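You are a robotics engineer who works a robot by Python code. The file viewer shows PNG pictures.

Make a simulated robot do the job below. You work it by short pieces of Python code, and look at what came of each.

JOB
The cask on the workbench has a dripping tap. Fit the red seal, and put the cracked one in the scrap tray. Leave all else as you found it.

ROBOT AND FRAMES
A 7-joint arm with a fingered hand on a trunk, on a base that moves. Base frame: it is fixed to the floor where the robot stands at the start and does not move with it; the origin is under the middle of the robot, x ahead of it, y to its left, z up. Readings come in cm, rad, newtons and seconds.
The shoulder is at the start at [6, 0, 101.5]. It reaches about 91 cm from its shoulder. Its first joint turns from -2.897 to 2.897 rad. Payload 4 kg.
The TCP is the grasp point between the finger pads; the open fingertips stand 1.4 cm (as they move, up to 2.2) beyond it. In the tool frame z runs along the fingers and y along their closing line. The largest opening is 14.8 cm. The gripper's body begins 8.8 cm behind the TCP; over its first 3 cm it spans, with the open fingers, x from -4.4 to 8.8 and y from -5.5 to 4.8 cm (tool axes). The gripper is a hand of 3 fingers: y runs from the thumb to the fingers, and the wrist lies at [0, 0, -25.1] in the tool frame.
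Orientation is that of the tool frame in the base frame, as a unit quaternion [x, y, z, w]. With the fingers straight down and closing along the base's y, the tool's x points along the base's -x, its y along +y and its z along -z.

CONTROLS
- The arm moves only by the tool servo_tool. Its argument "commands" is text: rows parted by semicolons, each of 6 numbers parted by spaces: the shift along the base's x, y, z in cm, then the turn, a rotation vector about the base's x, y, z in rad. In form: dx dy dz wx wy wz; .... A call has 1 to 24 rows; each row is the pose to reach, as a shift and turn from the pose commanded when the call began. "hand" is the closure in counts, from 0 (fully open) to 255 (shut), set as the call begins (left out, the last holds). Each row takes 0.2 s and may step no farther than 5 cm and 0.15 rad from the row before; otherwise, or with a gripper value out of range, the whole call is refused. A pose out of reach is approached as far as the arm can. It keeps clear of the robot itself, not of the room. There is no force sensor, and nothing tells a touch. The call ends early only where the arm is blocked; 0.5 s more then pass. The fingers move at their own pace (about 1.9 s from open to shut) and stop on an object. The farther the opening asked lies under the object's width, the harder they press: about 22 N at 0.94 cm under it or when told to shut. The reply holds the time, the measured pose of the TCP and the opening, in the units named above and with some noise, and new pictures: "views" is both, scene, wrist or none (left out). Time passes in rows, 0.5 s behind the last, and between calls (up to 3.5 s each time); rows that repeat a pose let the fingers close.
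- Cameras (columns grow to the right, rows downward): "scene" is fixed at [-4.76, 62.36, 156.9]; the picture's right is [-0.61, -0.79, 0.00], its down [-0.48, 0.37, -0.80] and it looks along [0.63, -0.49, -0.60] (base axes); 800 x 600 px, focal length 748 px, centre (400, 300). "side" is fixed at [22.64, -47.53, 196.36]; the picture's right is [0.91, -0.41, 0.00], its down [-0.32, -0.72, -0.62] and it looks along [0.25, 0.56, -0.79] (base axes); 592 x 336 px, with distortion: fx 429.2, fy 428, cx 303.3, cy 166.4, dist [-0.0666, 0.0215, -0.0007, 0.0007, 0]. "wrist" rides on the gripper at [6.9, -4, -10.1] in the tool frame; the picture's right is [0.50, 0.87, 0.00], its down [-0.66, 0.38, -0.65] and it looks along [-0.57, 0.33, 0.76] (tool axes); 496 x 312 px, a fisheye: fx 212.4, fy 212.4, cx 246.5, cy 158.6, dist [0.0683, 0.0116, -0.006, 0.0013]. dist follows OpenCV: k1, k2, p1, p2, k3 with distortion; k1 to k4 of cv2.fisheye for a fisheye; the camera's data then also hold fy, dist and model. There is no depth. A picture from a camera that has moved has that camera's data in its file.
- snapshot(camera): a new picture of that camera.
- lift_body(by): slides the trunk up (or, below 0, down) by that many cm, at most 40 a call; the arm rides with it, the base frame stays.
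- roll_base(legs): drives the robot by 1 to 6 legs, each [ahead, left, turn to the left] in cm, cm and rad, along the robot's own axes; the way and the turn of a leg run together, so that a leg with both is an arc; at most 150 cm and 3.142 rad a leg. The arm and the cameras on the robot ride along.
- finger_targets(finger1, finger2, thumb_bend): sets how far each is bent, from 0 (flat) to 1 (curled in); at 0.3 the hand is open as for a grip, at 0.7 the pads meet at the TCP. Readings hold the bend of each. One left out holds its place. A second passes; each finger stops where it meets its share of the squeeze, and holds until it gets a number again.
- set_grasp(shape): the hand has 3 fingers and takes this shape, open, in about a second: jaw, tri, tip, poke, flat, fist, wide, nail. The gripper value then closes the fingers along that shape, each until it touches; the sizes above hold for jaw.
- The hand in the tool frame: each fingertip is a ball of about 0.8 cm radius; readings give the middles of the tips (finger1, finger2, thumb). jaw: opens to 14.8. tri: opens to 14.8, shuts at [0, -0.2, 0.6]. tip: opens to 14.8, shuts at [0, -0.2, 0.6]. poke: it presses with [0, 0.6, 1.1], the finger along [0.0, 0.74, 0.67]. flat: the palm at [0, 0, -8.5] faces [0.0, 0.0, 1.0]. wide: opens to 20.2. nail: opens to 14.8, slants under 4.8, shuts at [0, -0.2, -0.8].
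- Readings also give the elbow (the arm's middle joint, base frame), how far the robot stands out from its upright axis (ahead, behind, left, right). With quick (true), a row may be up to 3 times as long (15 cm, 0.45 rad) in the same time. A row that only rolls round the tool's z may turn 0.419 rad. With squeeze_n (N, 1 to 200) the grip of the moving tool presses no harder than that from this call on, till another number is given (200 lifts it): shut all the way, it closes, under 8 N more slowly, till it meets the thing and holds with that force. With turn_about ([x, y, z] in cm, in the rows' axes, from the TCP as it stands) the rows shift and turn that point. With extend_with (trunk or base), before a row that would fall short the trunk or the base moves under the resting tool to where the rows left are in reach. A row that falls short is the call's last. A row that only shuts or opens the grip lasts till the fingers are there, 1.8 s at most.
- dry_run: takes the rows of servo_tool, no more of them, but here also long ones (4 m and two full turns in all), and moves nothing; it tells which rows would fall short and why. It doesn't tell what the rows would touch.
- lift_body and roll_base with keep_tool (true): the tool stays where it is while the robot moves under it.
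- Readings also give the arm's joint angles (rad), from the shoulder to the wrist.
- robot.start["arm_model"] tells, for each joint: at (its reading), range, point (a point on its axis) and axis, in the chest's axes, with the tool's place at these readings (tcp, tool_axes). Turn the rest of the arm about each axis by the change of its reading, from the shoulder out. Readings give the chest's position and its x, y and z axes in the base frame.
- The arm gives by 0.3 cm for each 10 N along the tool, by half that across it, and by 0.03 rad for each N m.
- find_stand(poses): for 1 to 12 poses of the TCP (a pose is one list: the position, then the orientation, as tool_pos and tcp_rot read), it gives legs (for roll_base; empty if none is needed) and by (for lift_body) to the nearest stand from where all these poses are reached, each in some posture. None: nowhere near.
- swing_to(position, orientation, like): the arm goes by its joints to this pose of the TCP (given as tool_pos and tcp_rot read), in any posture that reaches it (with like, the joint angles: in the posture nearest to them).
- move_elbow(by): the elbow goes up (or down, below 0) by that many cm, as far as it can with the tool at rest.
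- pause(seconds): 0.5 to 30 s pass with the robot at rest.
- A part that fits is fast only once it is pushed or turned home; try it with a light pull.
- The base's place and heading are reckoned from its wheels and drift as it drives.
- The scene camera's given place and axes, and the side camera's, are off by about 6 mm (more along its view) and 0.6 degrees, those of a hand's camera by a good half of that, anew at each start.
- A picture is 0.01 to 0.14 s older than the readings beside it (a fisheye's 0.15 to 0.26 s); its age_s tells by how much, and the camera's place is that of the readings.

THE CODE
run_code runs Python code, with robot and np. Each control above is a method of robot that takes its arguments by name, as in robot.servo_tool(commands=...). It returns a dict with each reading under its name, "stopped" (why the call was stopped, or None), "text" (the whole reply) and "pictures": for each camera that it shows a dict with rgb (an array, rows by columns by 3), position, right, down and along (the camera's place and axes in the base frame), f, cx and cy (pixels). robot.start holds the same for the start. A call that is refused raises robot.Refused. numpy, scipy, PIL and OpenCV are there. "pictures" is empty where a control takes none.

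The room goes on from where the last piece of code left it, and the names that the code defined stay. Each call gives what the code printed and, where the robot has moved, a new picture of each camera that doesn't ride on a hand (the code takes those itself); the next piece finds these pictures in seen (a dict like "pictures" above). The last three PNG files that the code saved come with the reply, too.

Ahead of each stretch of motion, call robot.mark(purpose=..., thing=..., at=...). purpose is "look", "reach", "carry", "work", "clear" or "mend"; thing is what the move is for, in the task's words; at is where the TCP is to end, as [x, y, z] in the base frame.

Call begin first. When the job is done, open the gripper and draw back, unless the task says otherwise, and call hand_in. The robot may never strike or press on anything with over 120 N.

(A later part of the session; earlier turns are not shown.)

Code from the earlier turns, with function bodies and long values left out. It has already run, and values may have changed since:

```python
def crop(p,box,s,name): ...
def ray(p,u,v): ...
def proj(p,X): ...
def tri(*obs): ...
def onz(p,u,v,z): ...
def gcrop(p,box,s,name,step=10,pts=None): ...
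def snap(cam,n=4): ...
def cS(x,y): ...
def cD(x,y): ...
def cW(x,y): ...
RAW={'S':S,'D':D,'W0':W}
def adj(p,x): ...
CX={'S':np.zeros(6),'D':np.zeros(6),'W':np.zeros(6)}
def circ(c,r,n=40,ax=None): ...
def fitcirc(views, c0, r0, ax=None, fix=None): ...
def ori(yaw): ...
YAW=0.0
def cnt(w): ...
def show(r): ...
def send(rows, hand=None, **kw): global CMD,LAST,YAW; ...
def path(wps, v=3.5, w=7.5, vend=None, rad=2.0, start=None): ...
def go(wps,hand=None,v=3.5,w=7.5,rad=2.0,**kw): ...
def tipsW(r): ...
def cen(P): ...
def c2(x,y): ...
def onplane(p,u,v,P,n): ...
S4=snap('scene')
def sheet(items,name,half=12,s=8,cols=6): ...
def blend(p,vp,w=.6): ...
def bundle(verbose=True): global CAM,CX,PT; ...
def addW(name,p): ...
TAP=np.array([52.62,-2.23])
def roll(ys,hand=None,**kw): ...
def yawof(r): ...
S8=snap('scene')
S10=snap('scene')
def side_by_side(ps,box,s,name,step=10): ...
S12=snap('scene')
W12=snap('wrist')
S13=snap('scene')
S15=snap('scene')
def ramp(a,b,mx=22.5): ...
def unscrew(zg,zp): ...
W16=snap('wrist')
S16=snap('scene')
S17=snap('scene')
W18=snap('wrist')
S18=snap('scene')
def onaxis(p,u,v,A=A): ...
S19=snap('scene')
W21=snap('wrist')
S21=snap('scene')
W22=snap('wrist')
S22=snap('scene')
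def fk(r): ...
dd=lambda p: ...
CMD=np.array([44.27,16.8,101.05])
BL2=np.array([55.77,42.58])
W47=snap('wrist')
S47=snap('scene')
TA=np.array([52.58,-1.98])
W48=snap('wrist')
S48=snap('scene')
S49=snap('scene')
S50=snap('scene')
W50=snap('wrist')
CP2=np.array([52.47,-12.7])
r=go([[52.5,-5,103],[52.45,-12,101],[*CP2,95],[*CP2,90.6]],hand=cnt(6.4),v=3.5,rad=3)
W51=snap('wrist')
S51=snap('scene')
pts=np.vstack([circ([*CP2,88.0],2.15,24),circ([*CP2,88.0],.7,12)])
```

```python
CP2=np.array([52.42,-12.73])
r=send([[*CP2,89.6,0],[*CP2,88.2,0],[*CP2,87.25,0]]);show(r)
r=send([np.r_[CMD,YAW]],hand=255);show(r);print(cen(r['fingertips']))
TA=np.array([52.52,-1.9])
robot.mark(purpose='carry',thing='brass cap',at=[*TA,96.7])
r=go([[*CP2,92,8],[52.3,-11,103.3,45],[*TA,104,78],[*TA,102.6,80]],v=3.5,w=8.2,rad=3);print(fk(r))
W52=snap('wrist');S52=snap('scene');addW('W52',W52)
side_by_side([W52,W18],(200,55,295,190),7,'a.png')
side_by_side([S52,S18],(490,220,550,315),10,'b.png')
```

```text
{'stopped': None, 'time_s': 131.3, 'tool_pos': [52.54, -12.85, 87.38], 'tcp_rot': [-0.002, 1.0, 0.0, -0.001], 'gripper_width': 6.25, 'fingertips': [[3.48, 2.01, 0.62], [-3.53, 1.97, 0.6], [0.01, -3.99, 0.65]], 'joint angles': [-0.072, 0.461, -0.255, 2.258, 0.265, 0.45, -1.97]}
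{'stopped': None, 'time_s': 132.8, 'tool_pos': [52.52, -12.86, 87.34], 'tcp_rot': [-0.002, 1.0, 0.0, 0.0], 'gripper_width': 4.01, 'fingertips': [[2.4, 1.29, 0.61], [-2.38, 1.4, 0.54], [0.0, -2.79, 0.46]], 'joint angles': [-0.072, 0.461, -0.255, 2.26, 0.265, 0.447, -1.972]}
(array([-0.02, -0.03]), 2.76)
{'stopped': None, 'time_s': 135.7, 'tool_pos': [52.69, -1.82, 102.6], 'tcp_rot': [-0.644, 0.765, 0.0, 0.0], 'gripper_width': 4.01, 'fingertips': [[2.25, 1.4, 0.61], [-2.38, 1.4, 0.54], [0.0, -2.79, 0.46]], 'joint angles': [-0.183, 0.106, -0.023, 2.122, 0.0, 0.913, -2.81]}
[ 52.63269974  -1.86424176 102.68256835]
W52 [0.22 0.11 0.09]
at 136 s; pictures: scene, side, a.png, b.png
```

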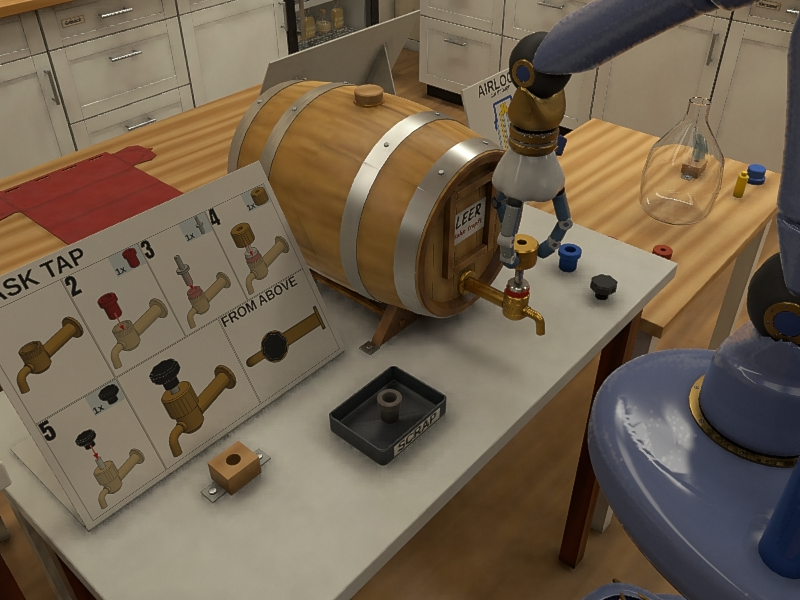

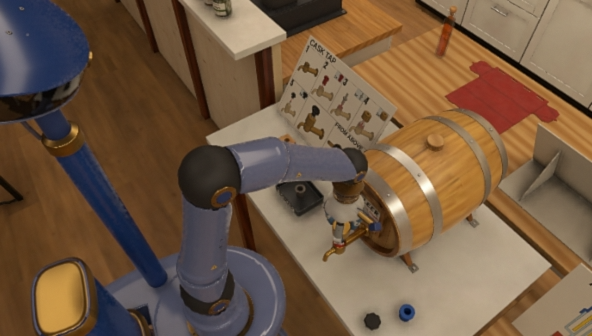

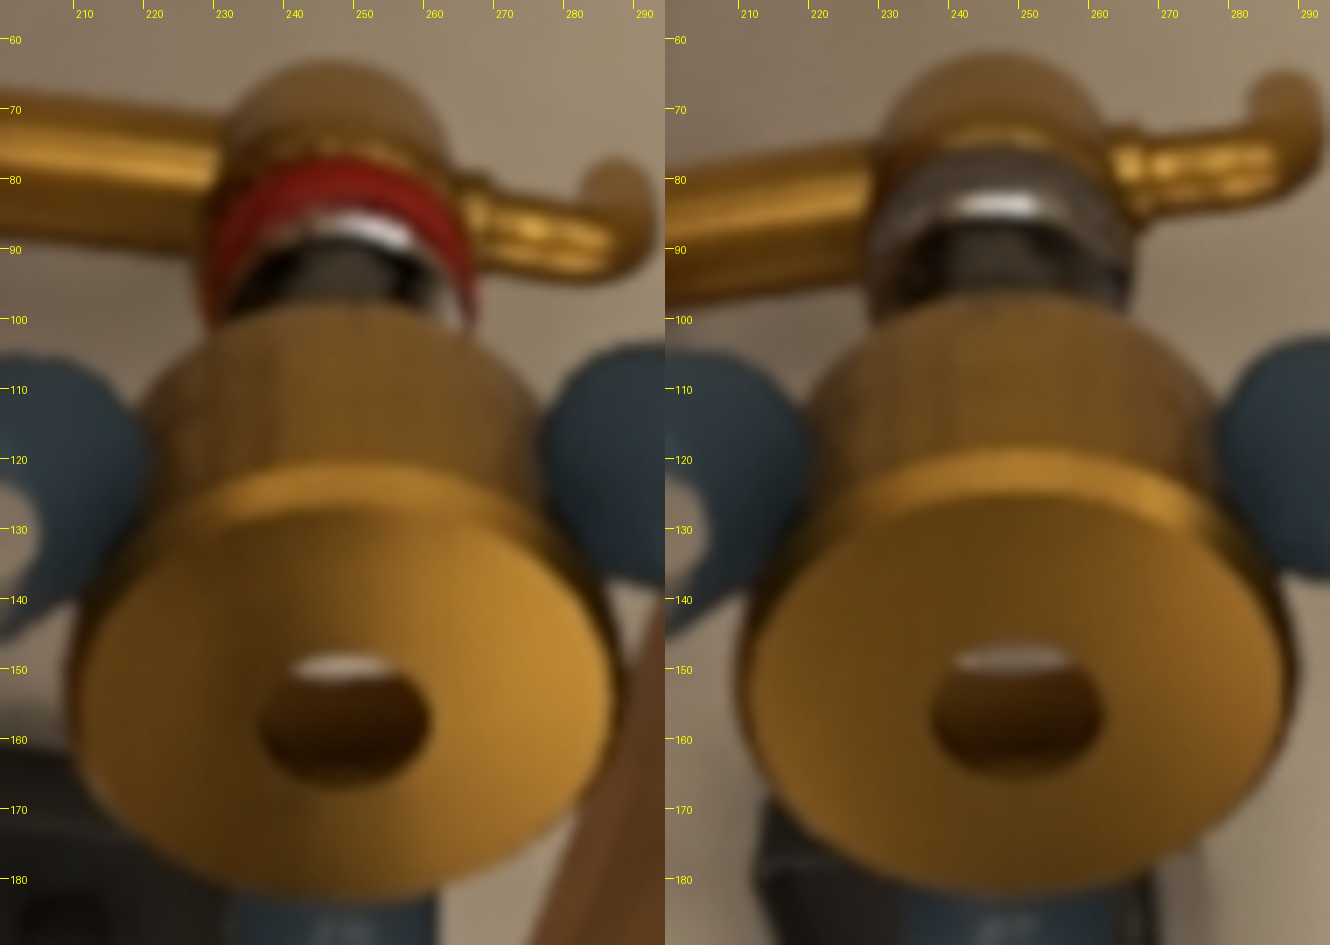

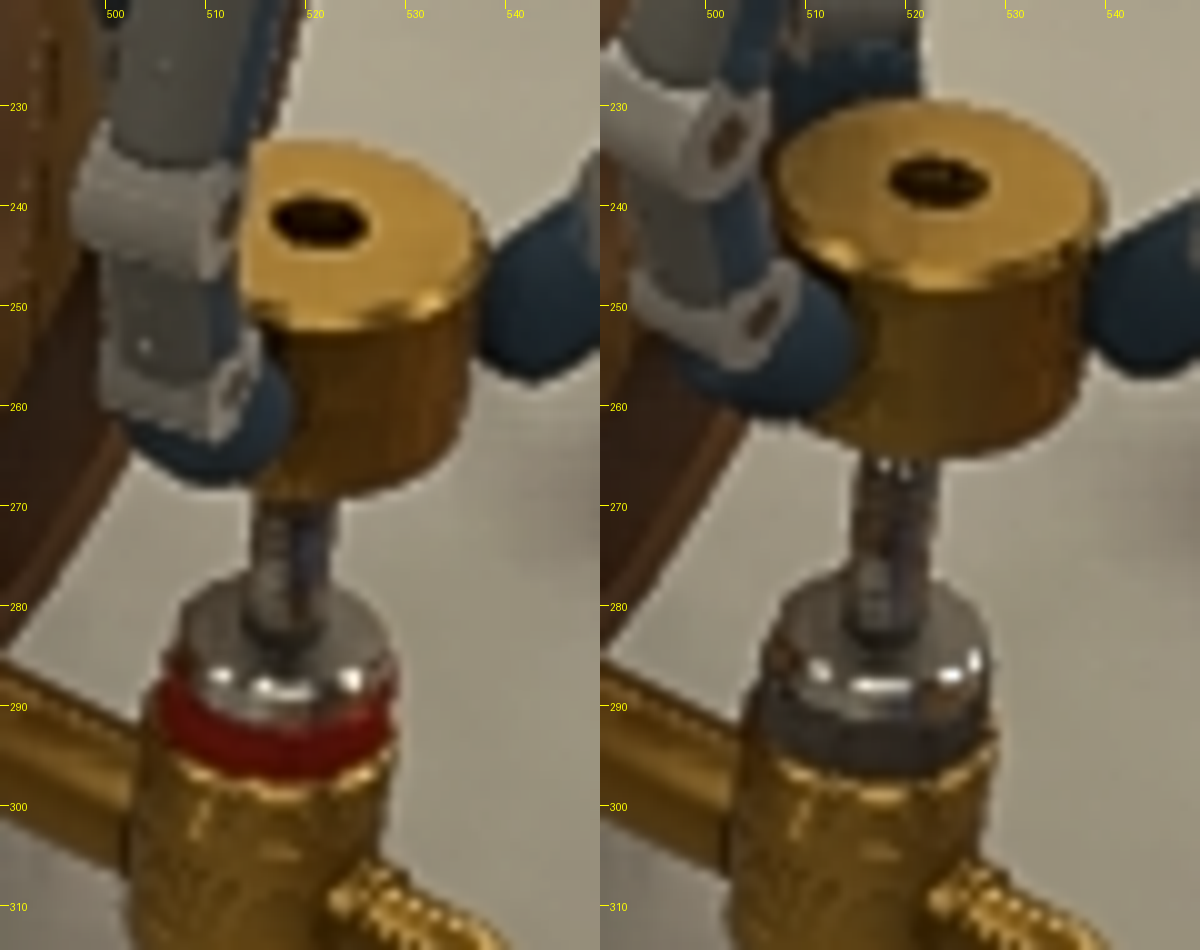

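```python
TA=np.array([52.49,-1.97])
r=send([[*TA,z,80] for z in (101.6,100.5,99.8,99.3,98.8,98.1,97.5,97.0,96.7)]);show(r);print(fk(r))
W53=snap('wrist');S53=snap('scene')
side_by_side([W53,W16],(200,75,295,210),6,'a.png')
side_by_side([S53,S16,S17],(495,255,540,325),9,'b.png')
```

```text
{'stopped': None, 'time_s': 137.9, 'tool_pos': [52.59, -2.02, 96.81], 'tcp_rot': [-0.643, 0.766, 0.0, -0.001], 'gripper_width': 4.03, 'fingertips': [[2.31, 1.33, 0.52], [-2.38, 1.4, 0.54], [0.0, -2.79, 0.46]], 'joint angles': [-0.175, 0.211, -0.017, 2.201, 0.003, 0.728, -2.815]}
[52.56925747 -1.94914849 96.86508587]
at 138 s; pictures: scene, side, a.png, b.png
```

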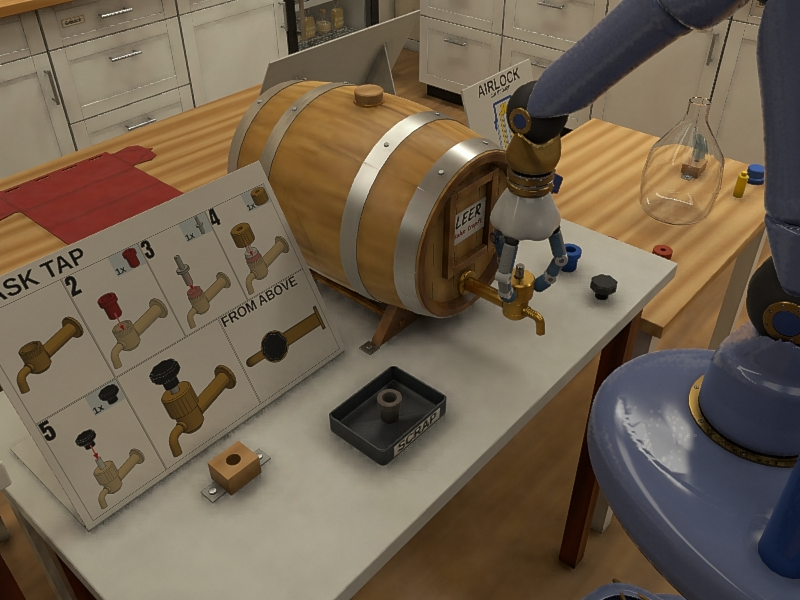

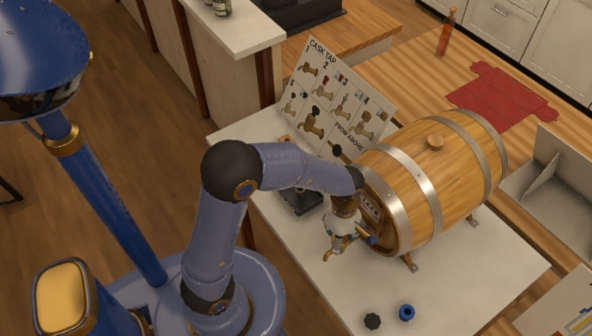

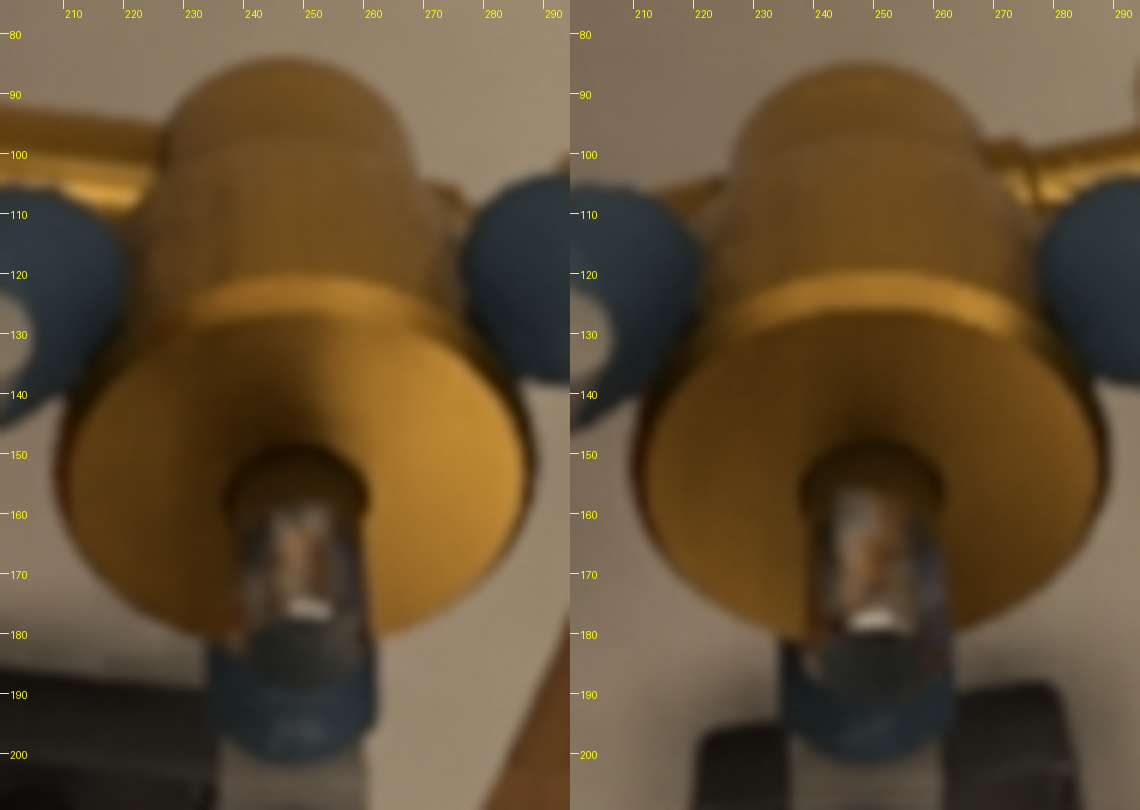

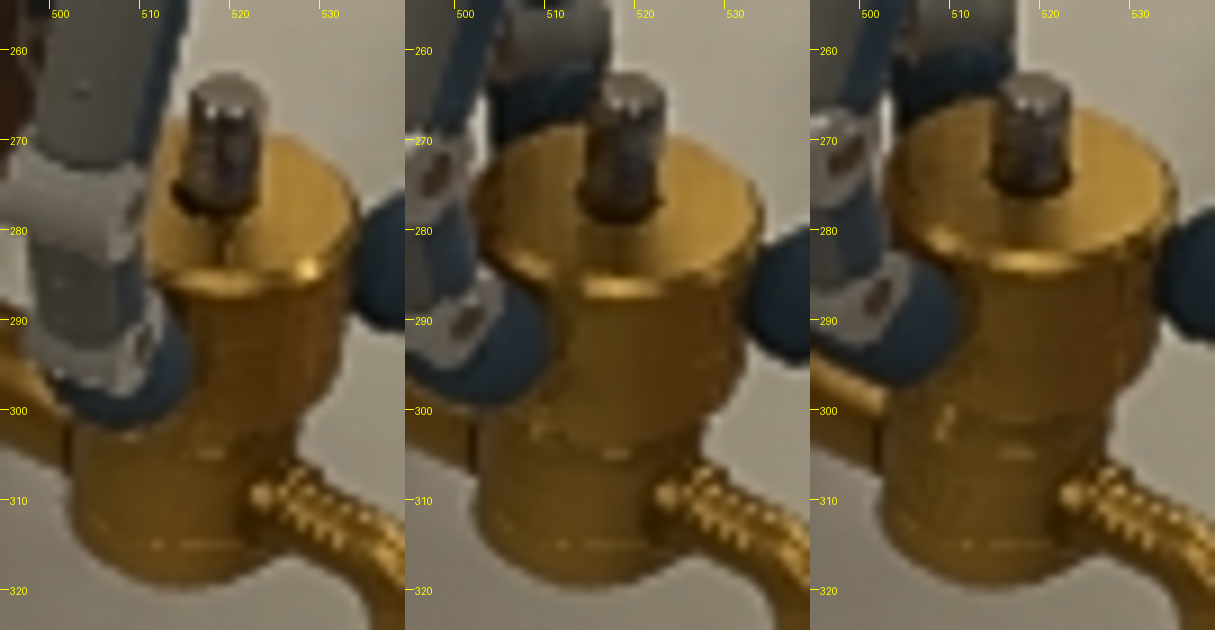

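```python
robot.mark(purpose='work',thing='brass cap',at=[*TA,96.2])
Y1=80;Y0=-138
TA=np.array([52.52,-1.98])
r=send([[*TA,96.4,Y1-3]]+[[*TA,96.4,y] for y in ramp(Y1-3,Y0,20)]);show(r);print(fk(r),yawof(r),cen(r['fingertips']))
W54=snap('wrist');S54=snap('scene')
side_by_side([W54,W12],(200,75,295,210),6,'a.png')
side_by_side([S53,S54,S12],(495,255,540,325),9,'b.png')
```

```text
{'stopped': None, 'time_s': 140.9, 'tool_pos': [52.58, -1.88, 96.65], 'tcp_rot': [0.932, 0.363, 0.003, 0.0], 'gripper_width': 4.12, 'fingertips': [[2.44, 1.3, 0.58], [-2.26, 1.35, 0.46], [0.0, -2.79, 0.46]], 'joint angles': [-0.806, 0.279, -0.724, 2.206, 0.278, 0.738, 0.724]}
[52.62221254 -1.98999573 96.5747581 ] [-137.4   -0.3    0.1] (array([ 0.08, -0.06]), 2.73)
at 141 s; pictures: scene, side, a.png, b.png
```

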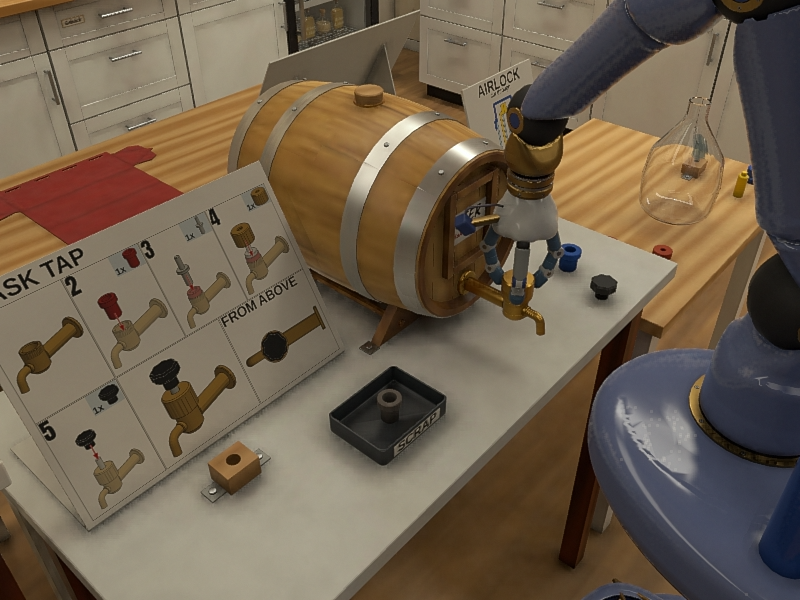

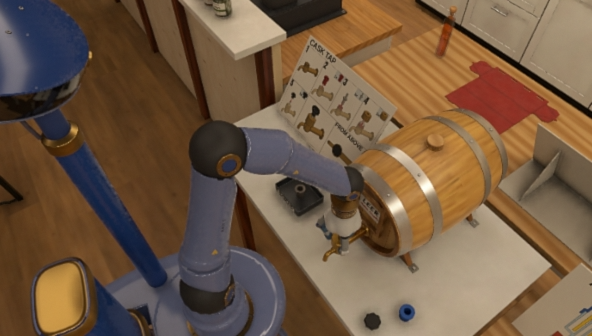

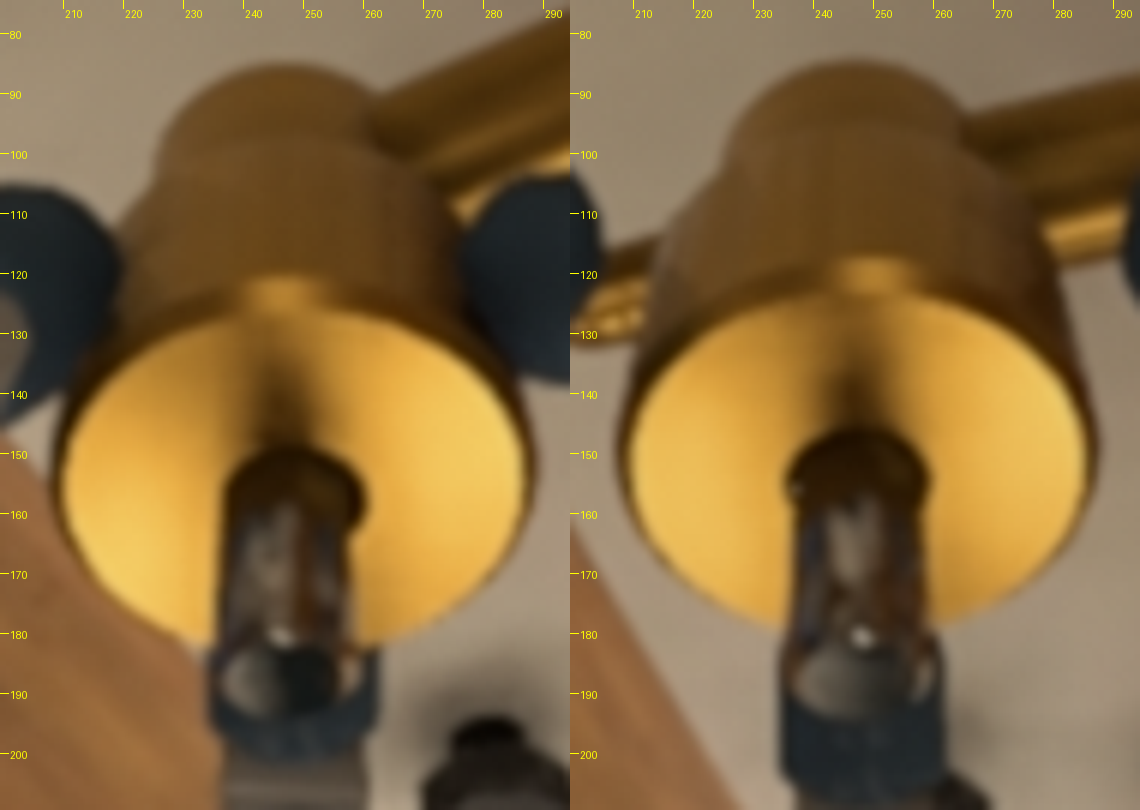

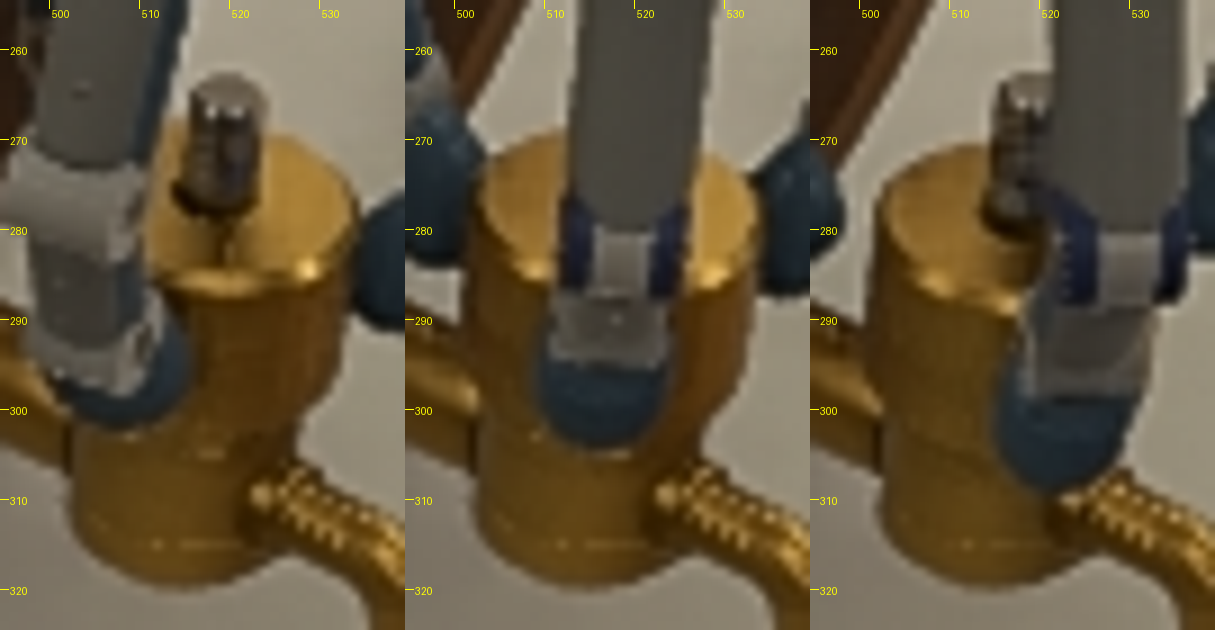

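```python
def edge_v(p,us,v0,v1):
    # sub-pixel row of the cap's far top edge (bench grey -> brass), by blue channel
    out=[]
    for u in us:
        c=p['rgb'][v0:v1,u].astype(float);s=(c[:,0]-c[:,2]);lo=s[:2].mean();hi=np.sort(s)[-3:].mean();t=(lo+hi)/2
        i=np.argmax(s>t);out.append(v0+i-1+(t-s[i-1])/(s[i]-s[i-1]))
    return np.mean(out)
def caph(p): return round((edge_v(S4,[526,527,528],264,280)-edge_v(p,[526,527,528],264,280))/5.6,2)
print([caph(p) for p in (S4,S8,S10,S13,S15,S16,S53)])
def screw(zg,zp,y0=None):
    r=send([[*TA,zg,YAW]],hand=cnt(5.8))
    r=send([[*TA,zg,y] for y in ramp(YAW,Y1)])
    Sx=snap('scene');print('cap above tight before stroke',caph(Sx))
    r=send([np.r_[CMD,YAW]],hand=255);print(cen(r['fingertips']))
    Wa=snap('wrist')
    r=send([[*TA,zp,Y1-4]]+[[*TA,zp,y] for y in ramp(Y1-4,y0 or Y0)]);show(r);print(yawof(r))
    return r,Sx,Wa
r,S55,W55=screw(96.55,96.35)
W56=snap('wrist');S56=snap('scene')
side_by_side([S53,S55,S56],(495,255,540,325),9,'b.png')
```

```text
[0.0, 0.12, 0.25, 0.35, 0.44, 0.58, 0.69]
cap above tight before stroke 0.54
(array([-0.17, -0.03]), 2.78)
{'stopped': None, 'time_s': 148.6, 'tool_pos': [52.57, -1.85, 96.36], 'tcp_rot': [0.933, 0.361, 0.001, -0.001], 'gripper_width': 4.29, 'fingertips': [[2.36, 1.25, 0.46], [-2.45, 1.29, 0.45], [-0.06, -2.66, 0.57]], 'joint angles': [-0.789, 0.281, -0.705, 2.204, 0.274, 0.738, 0.731]}
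[-137.7   -0.1    0.1]
at 149 s; pictures: scene, side, b.png
```

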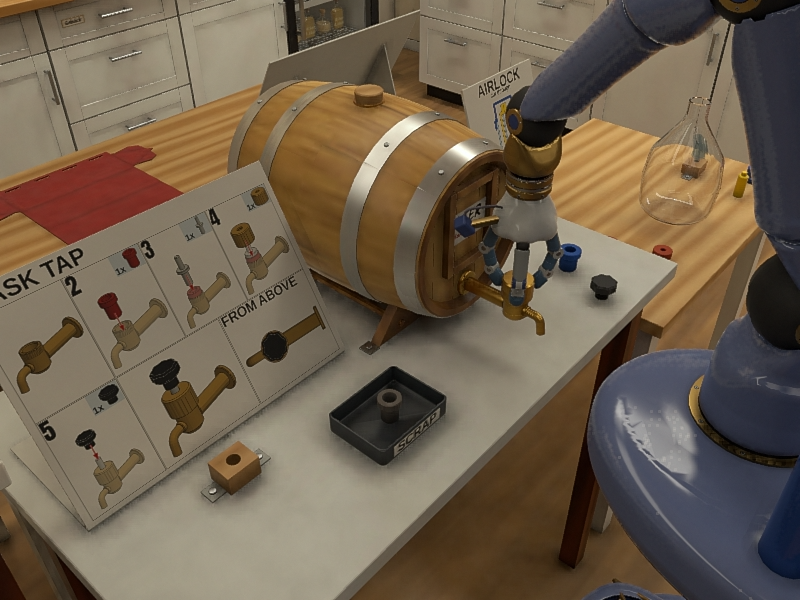

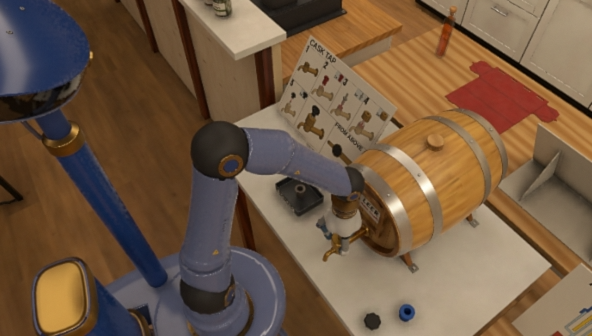

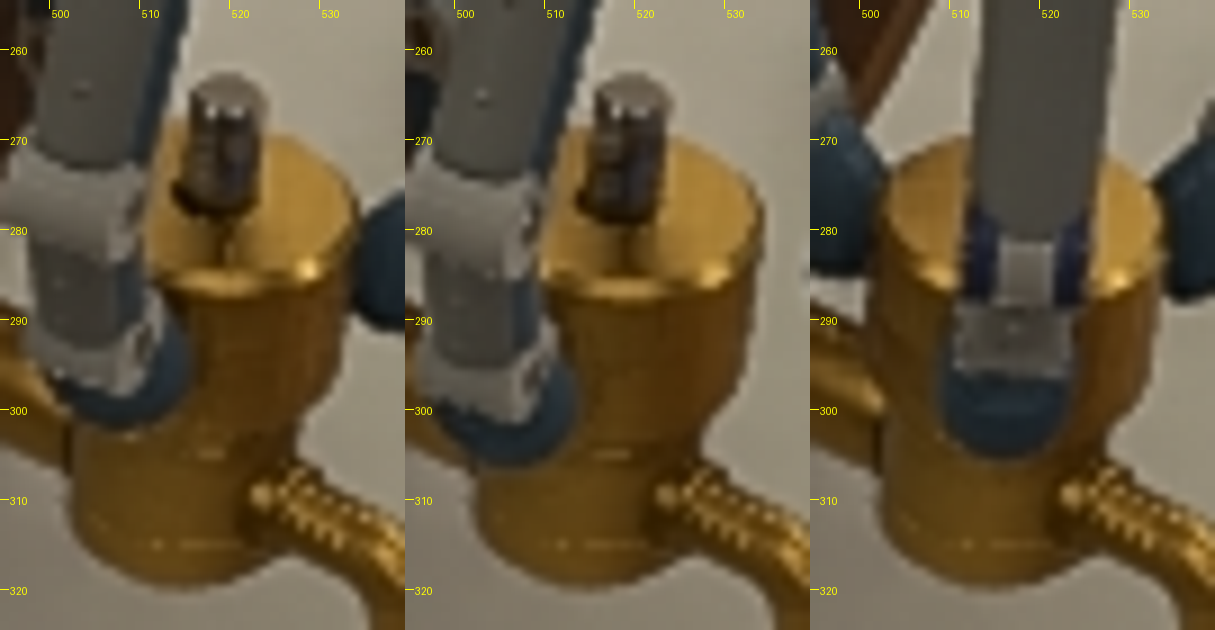

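```python
r,S57,W57=screw(96.45,96.25)
r,S58,W58=screw(96.35,96.15)
W59=snap('wrist');S59=snap('scene')
side_by_side([S57,S58,S59],(495,255,540,325),9,'b.png')
```

```text
cap above tight before stroke 0.43
(array([-0.1 , -0.04]), 2.97)
{'stopped': None, 'time_s': 156.0, 'tool_pos': [52.58, -1.83, 96.2], 'tcp_rot': [0.934, 0.358, 0.002, 0.001], 'gripper_width': 4.1, 'fingertips': [[2.28, 1.3, 0.46], [-2.38, 1.43, 0.59], [0.06, -2.74, 0.58]], 'joint angles': [-0.824, 0.293, -0.742, 2.206, 0.297, 0.733, 0.719]}
[-138.1   -0.3   -0. ]
cap above tight before stroke 0.27
(array([-0.01,  0.01]), 2.72)
{'stopped': None, 'time_s': 163.7, 'tool_pos': [52.6, -2.02, 96.08], 'tcp_rot': [0.933, 0.36, 0.0, -0.001], 'gripper_width': 4.03, 'fingertips': [[2.48, 1.3, 0.51], [-2.24, 1.43, 0.42], [0.05, -2.71, 0.58]], 'joint angles': [-0.81, 0.297, -0.733, 2.206, 0.3, 0.737, 0.705]}
[-137.8    0.     0.1]
at 164 s; pictures: scene, side, b.png
```

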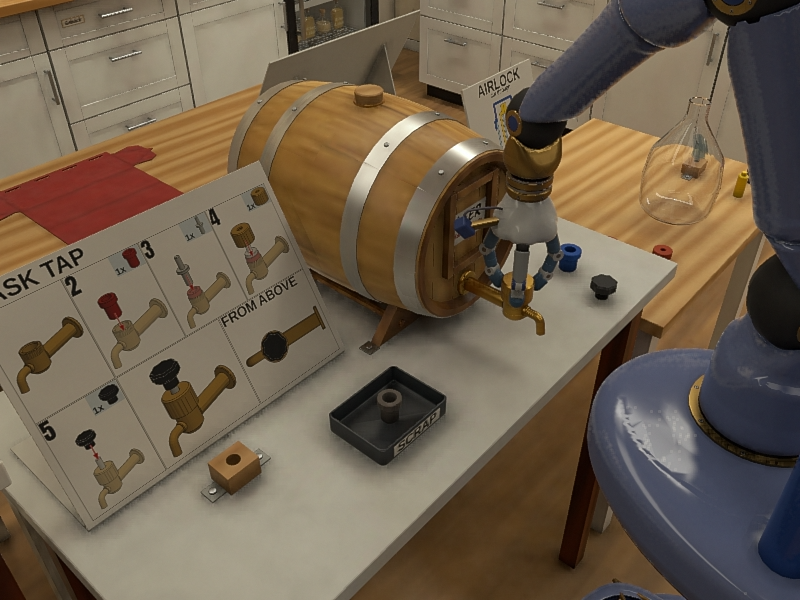

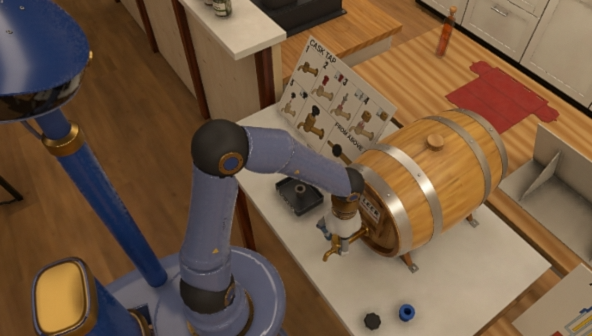

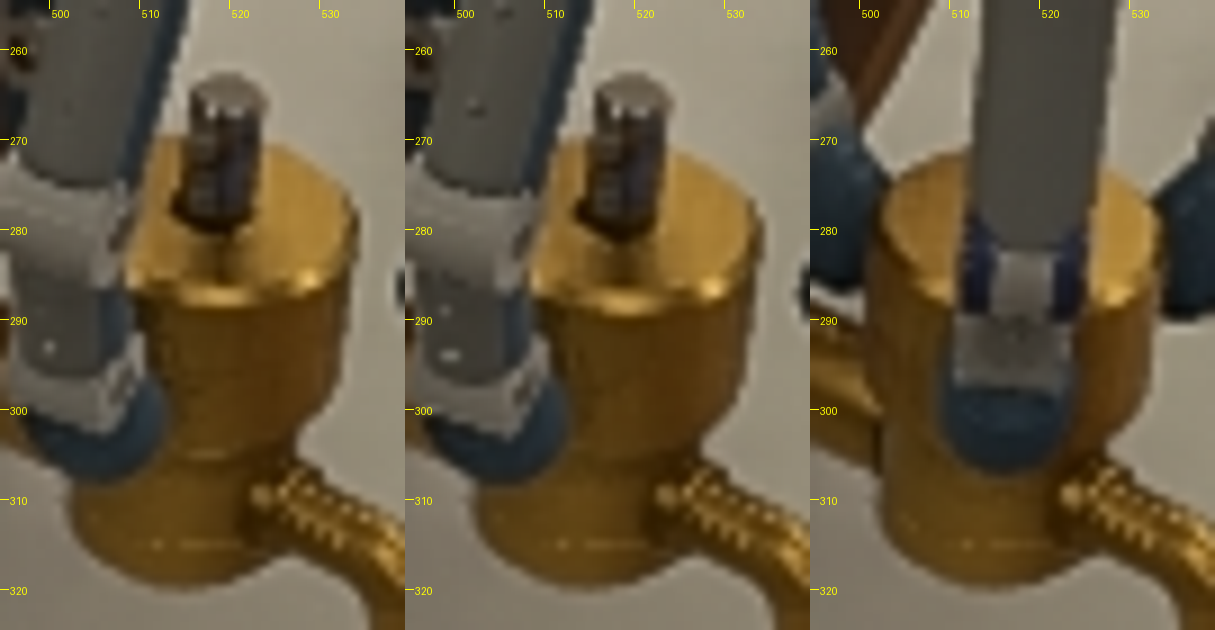

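```python
r,S60,W60=screw(96.25,96.1)
W61=snap('wrist');S61=snap('scene')
print(r['fingertips'],r['bend'])
side_by_side([S60,S61,S59],(495,255,540,325),9,'b.png')
side_by_side([W59,W61],(170,75,325,210),4.5,'a.png')
```

```text
cap above tight before stroke 0.17
(array([-0.05, -0.09]), 2.74)
{'stopped': None, 'time_s': 171.6, 'tool_pos': [52.69, -1.93, 96.16], 'tcp_rot': [0.933, 0.36, 0.001, -0.001], 'gripper_width': 4.06, 'fingertips': [[2.34, 1.27, 0.66], [-2.32, 1.42, 0.57], [0.01, -2.7, 0.53]], 'joint angles': [-0.824, 0.297, -0.745, 2.206, 0.304, 0.735, 0.707]}
[-137.8   -0.1    0.1]
[[2.34, 1.27, 0.66], [-2.32, 1.42, 0.57], [0.01, -2.7, 0.53]] [0.6, 0.6, 0.59]
at 172 s; pictures: scene, side, b.png, a.png
```

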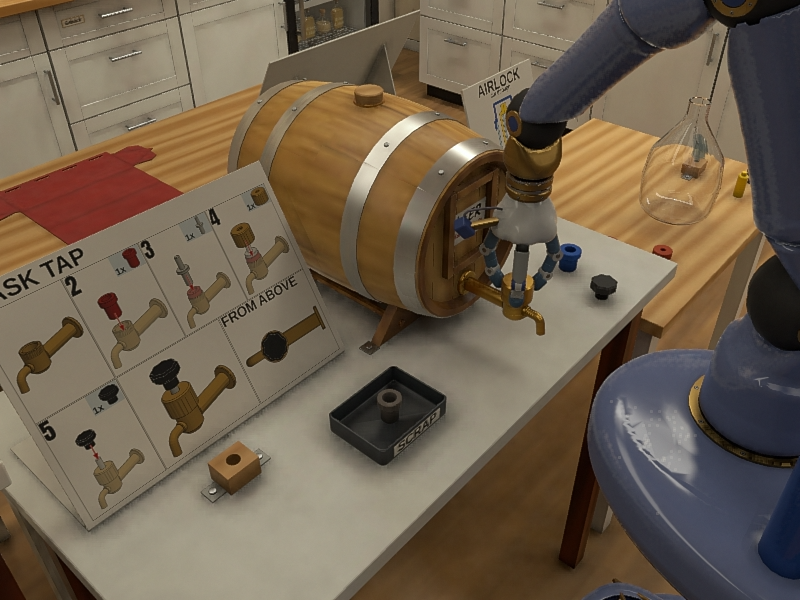

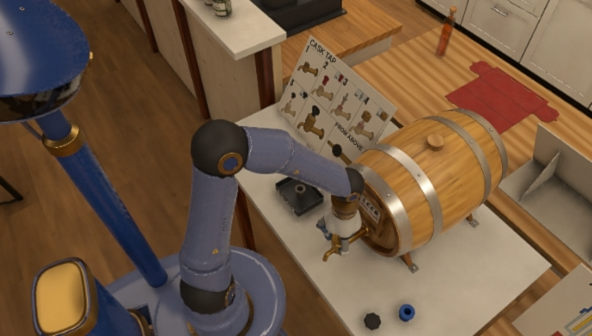

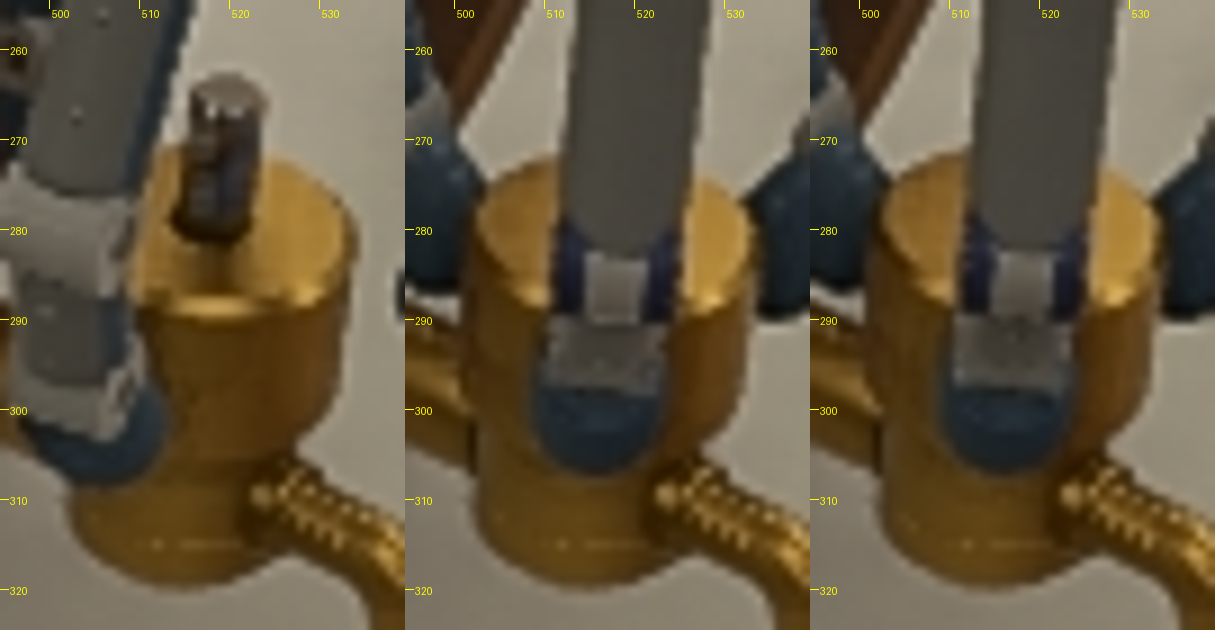

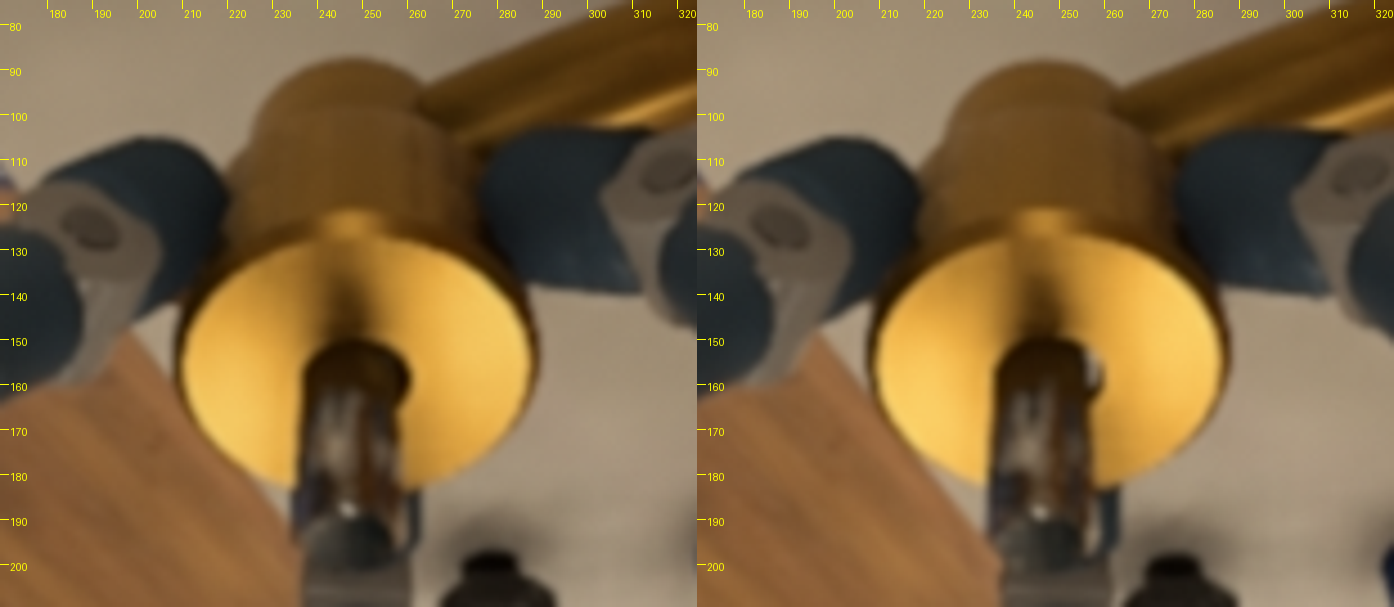

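```python
r=send([[*TA,96.2,YAW]],hand=cnt(5.8))
r=send([[*TA,96.2,y] for y in ramp(YAW,Y1)])
S62=snap('scene');print('cap above tight',caph(S62))
r=send([np.r_[CMD,YAW]],hand=255);print(cen(r['fingertips']),yawof(r))
W62=snap('wrist')
r=send([[*TA,96.15,y] for y in (76,66,54,42,30,19,9,0)]);show(r);print(yawof(r))
W63=snap('wrist');S63=snap('scene')
side_by_side([S4,S62,S63],(495,255,540,325),9,'b.png')
side_by_side([W62,W63],(170,75,325,210),4.5,'a.png')
```

```text
cap above tight 0.01
(array([-0.13, -0.05]), 2.77) [80.3  0.2  0. ]
{'stopped': None, 'time_s': 178.6, 'tool_pos': [52.54, -1.92, 96.03], 'tcp_rot': [-0.011, 1.0, 0.0, -0.001], 'gripper_width': 4.19, 'fingertips': [[2.51, 0.87, 0.49], [-2.01, 1.9, 0.41], [-0.05, -2.74, 0.51]], 'joint angles': [-0.401, 0.236, -0.269, 2.208, 0.094, 0.709, -1.525]}
[ 1.3  0.1 -0. ]
at 179 s; pictures: scene, side, b.png, a.png
```

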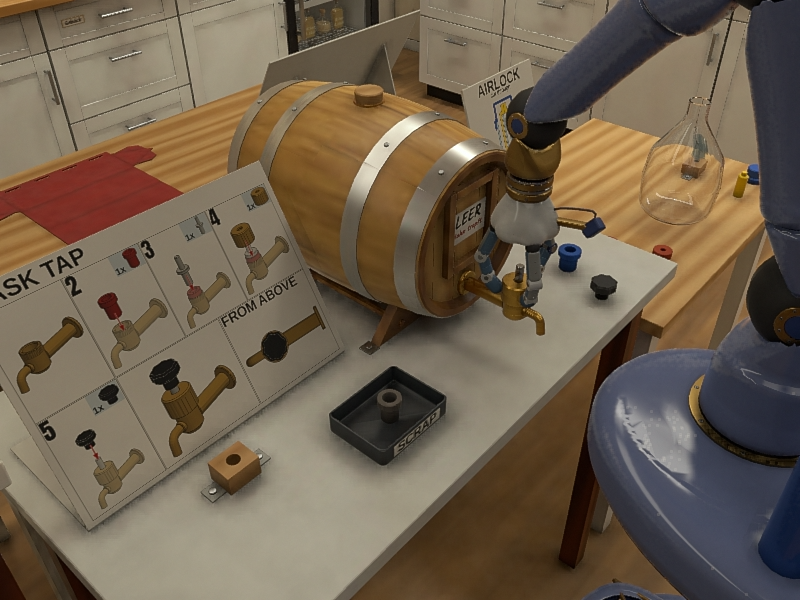

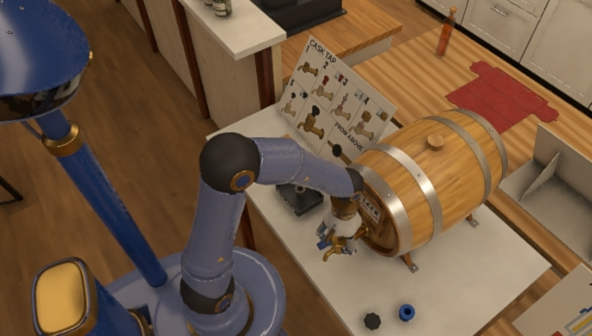

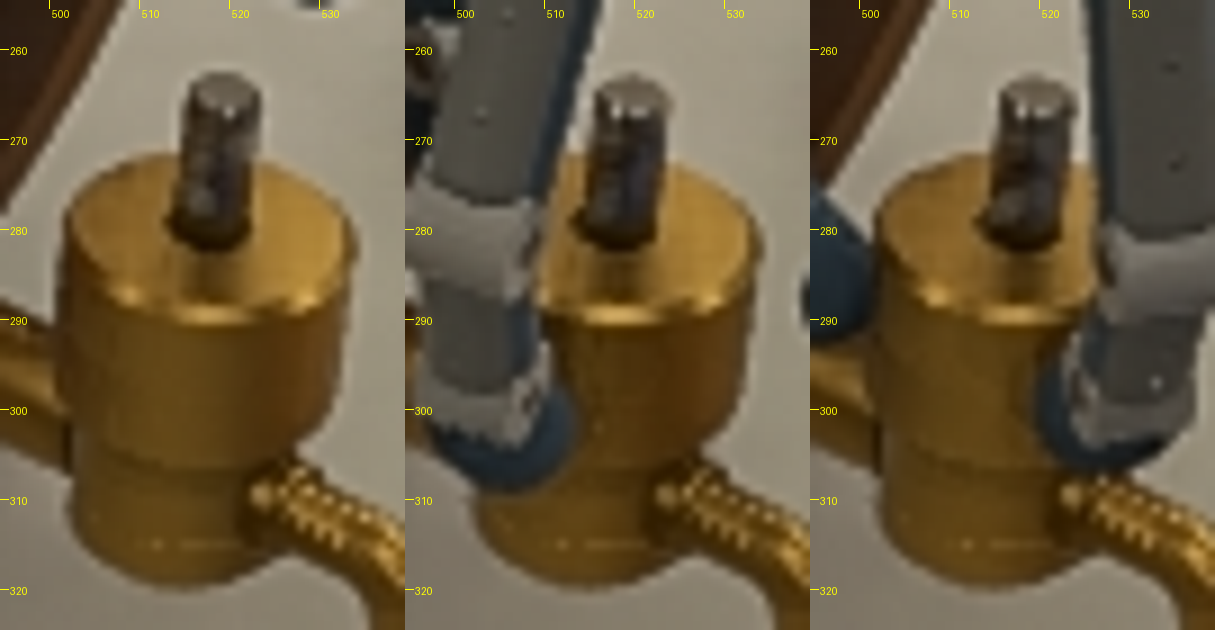

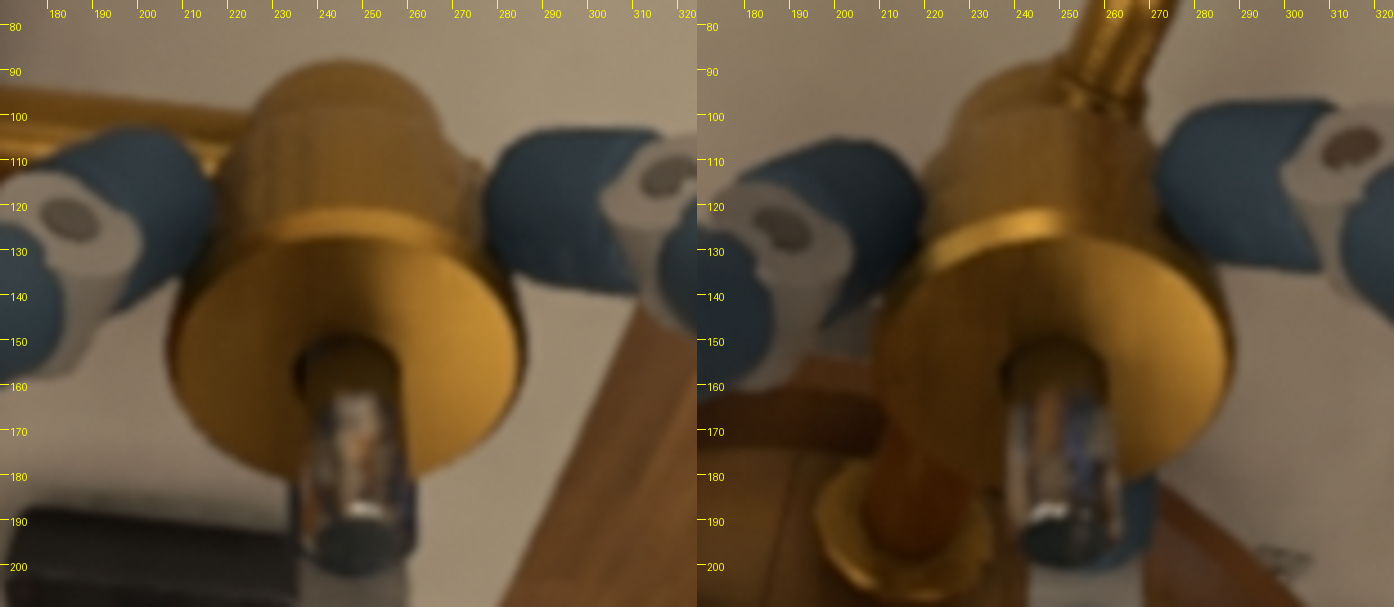

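```python
robot.mark(purpose='clear',thing='brass cap',at=[*TA,102])
r=send([[*TA,96.2,0]],hand=cnt(6.4))
r=send([[*TA,97.6,0],[*TA,100,0],[52.5,-2.5,102.3,0]]);show(r)
W64=snap('wrist');S64=snap('scene');addW('W64',W64)
KP2=np.array([52.0,-22.2])
robot.mark(purpose='reach',thing='tap knob',at=[*KP2,87.6])
r=go([[52.3,-9,103],[*KP2,96],[*KP2,91]],v=3.8,rad=4)
W65=snap('wrist');S65=snap('scene');addW('W65',W65)
print(caph(S64))
side_by_side([S4,S64],(495,255,540,325),9,'a.png')
KN=np.array([52.15,-22.17])
pts=np.vstack([circ([*KN,87.9],1.8,24)])
gcrop(W65,(190,60,305,180),8,'b.png',10,proj(adj(RAW['W65'],CX['W']),pts))
```

```text
{'stopped': None, 'time_s': 181.2, 'tool_pos': [52.68, -2.55, 102.17], 'tcp_rot': [-0.004, 1.0, 0.0, 0.0], 'gripper_width': 6.35, 'fingertips': [[3.39, 2.02, 0.62], [-3.39, 2.07, 0.56], [0.02, -3.98, 0.57]], 'joint angles': [-0.405, 0.113, -0.279, 2.131, 0.042, 0.901, -1.477]}
W64 [ 0.29 -0.11 -0.22]
{'stopped': None, 'time_s': 183.3, 'tool_pos': [52.05, -22.27, 90.98], 'tcp_rot': [-0.005, 1.0, 0.0, -0.001], 'gripper_width': 6.35, 'fingertips': [[3.39, 2.02, 0.62], [-3.39, 2.07, 0.56], [0.02, -3.98, 0.57]], 'joint angles': [0.04, 0.429, -0.428, 2.166, 0.309, 0.606, -2.269]}
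W65 [ 0.31 -0.08 -0.14]
0.09
at 183 s; pictures: scene, side, a.png, b.png
```

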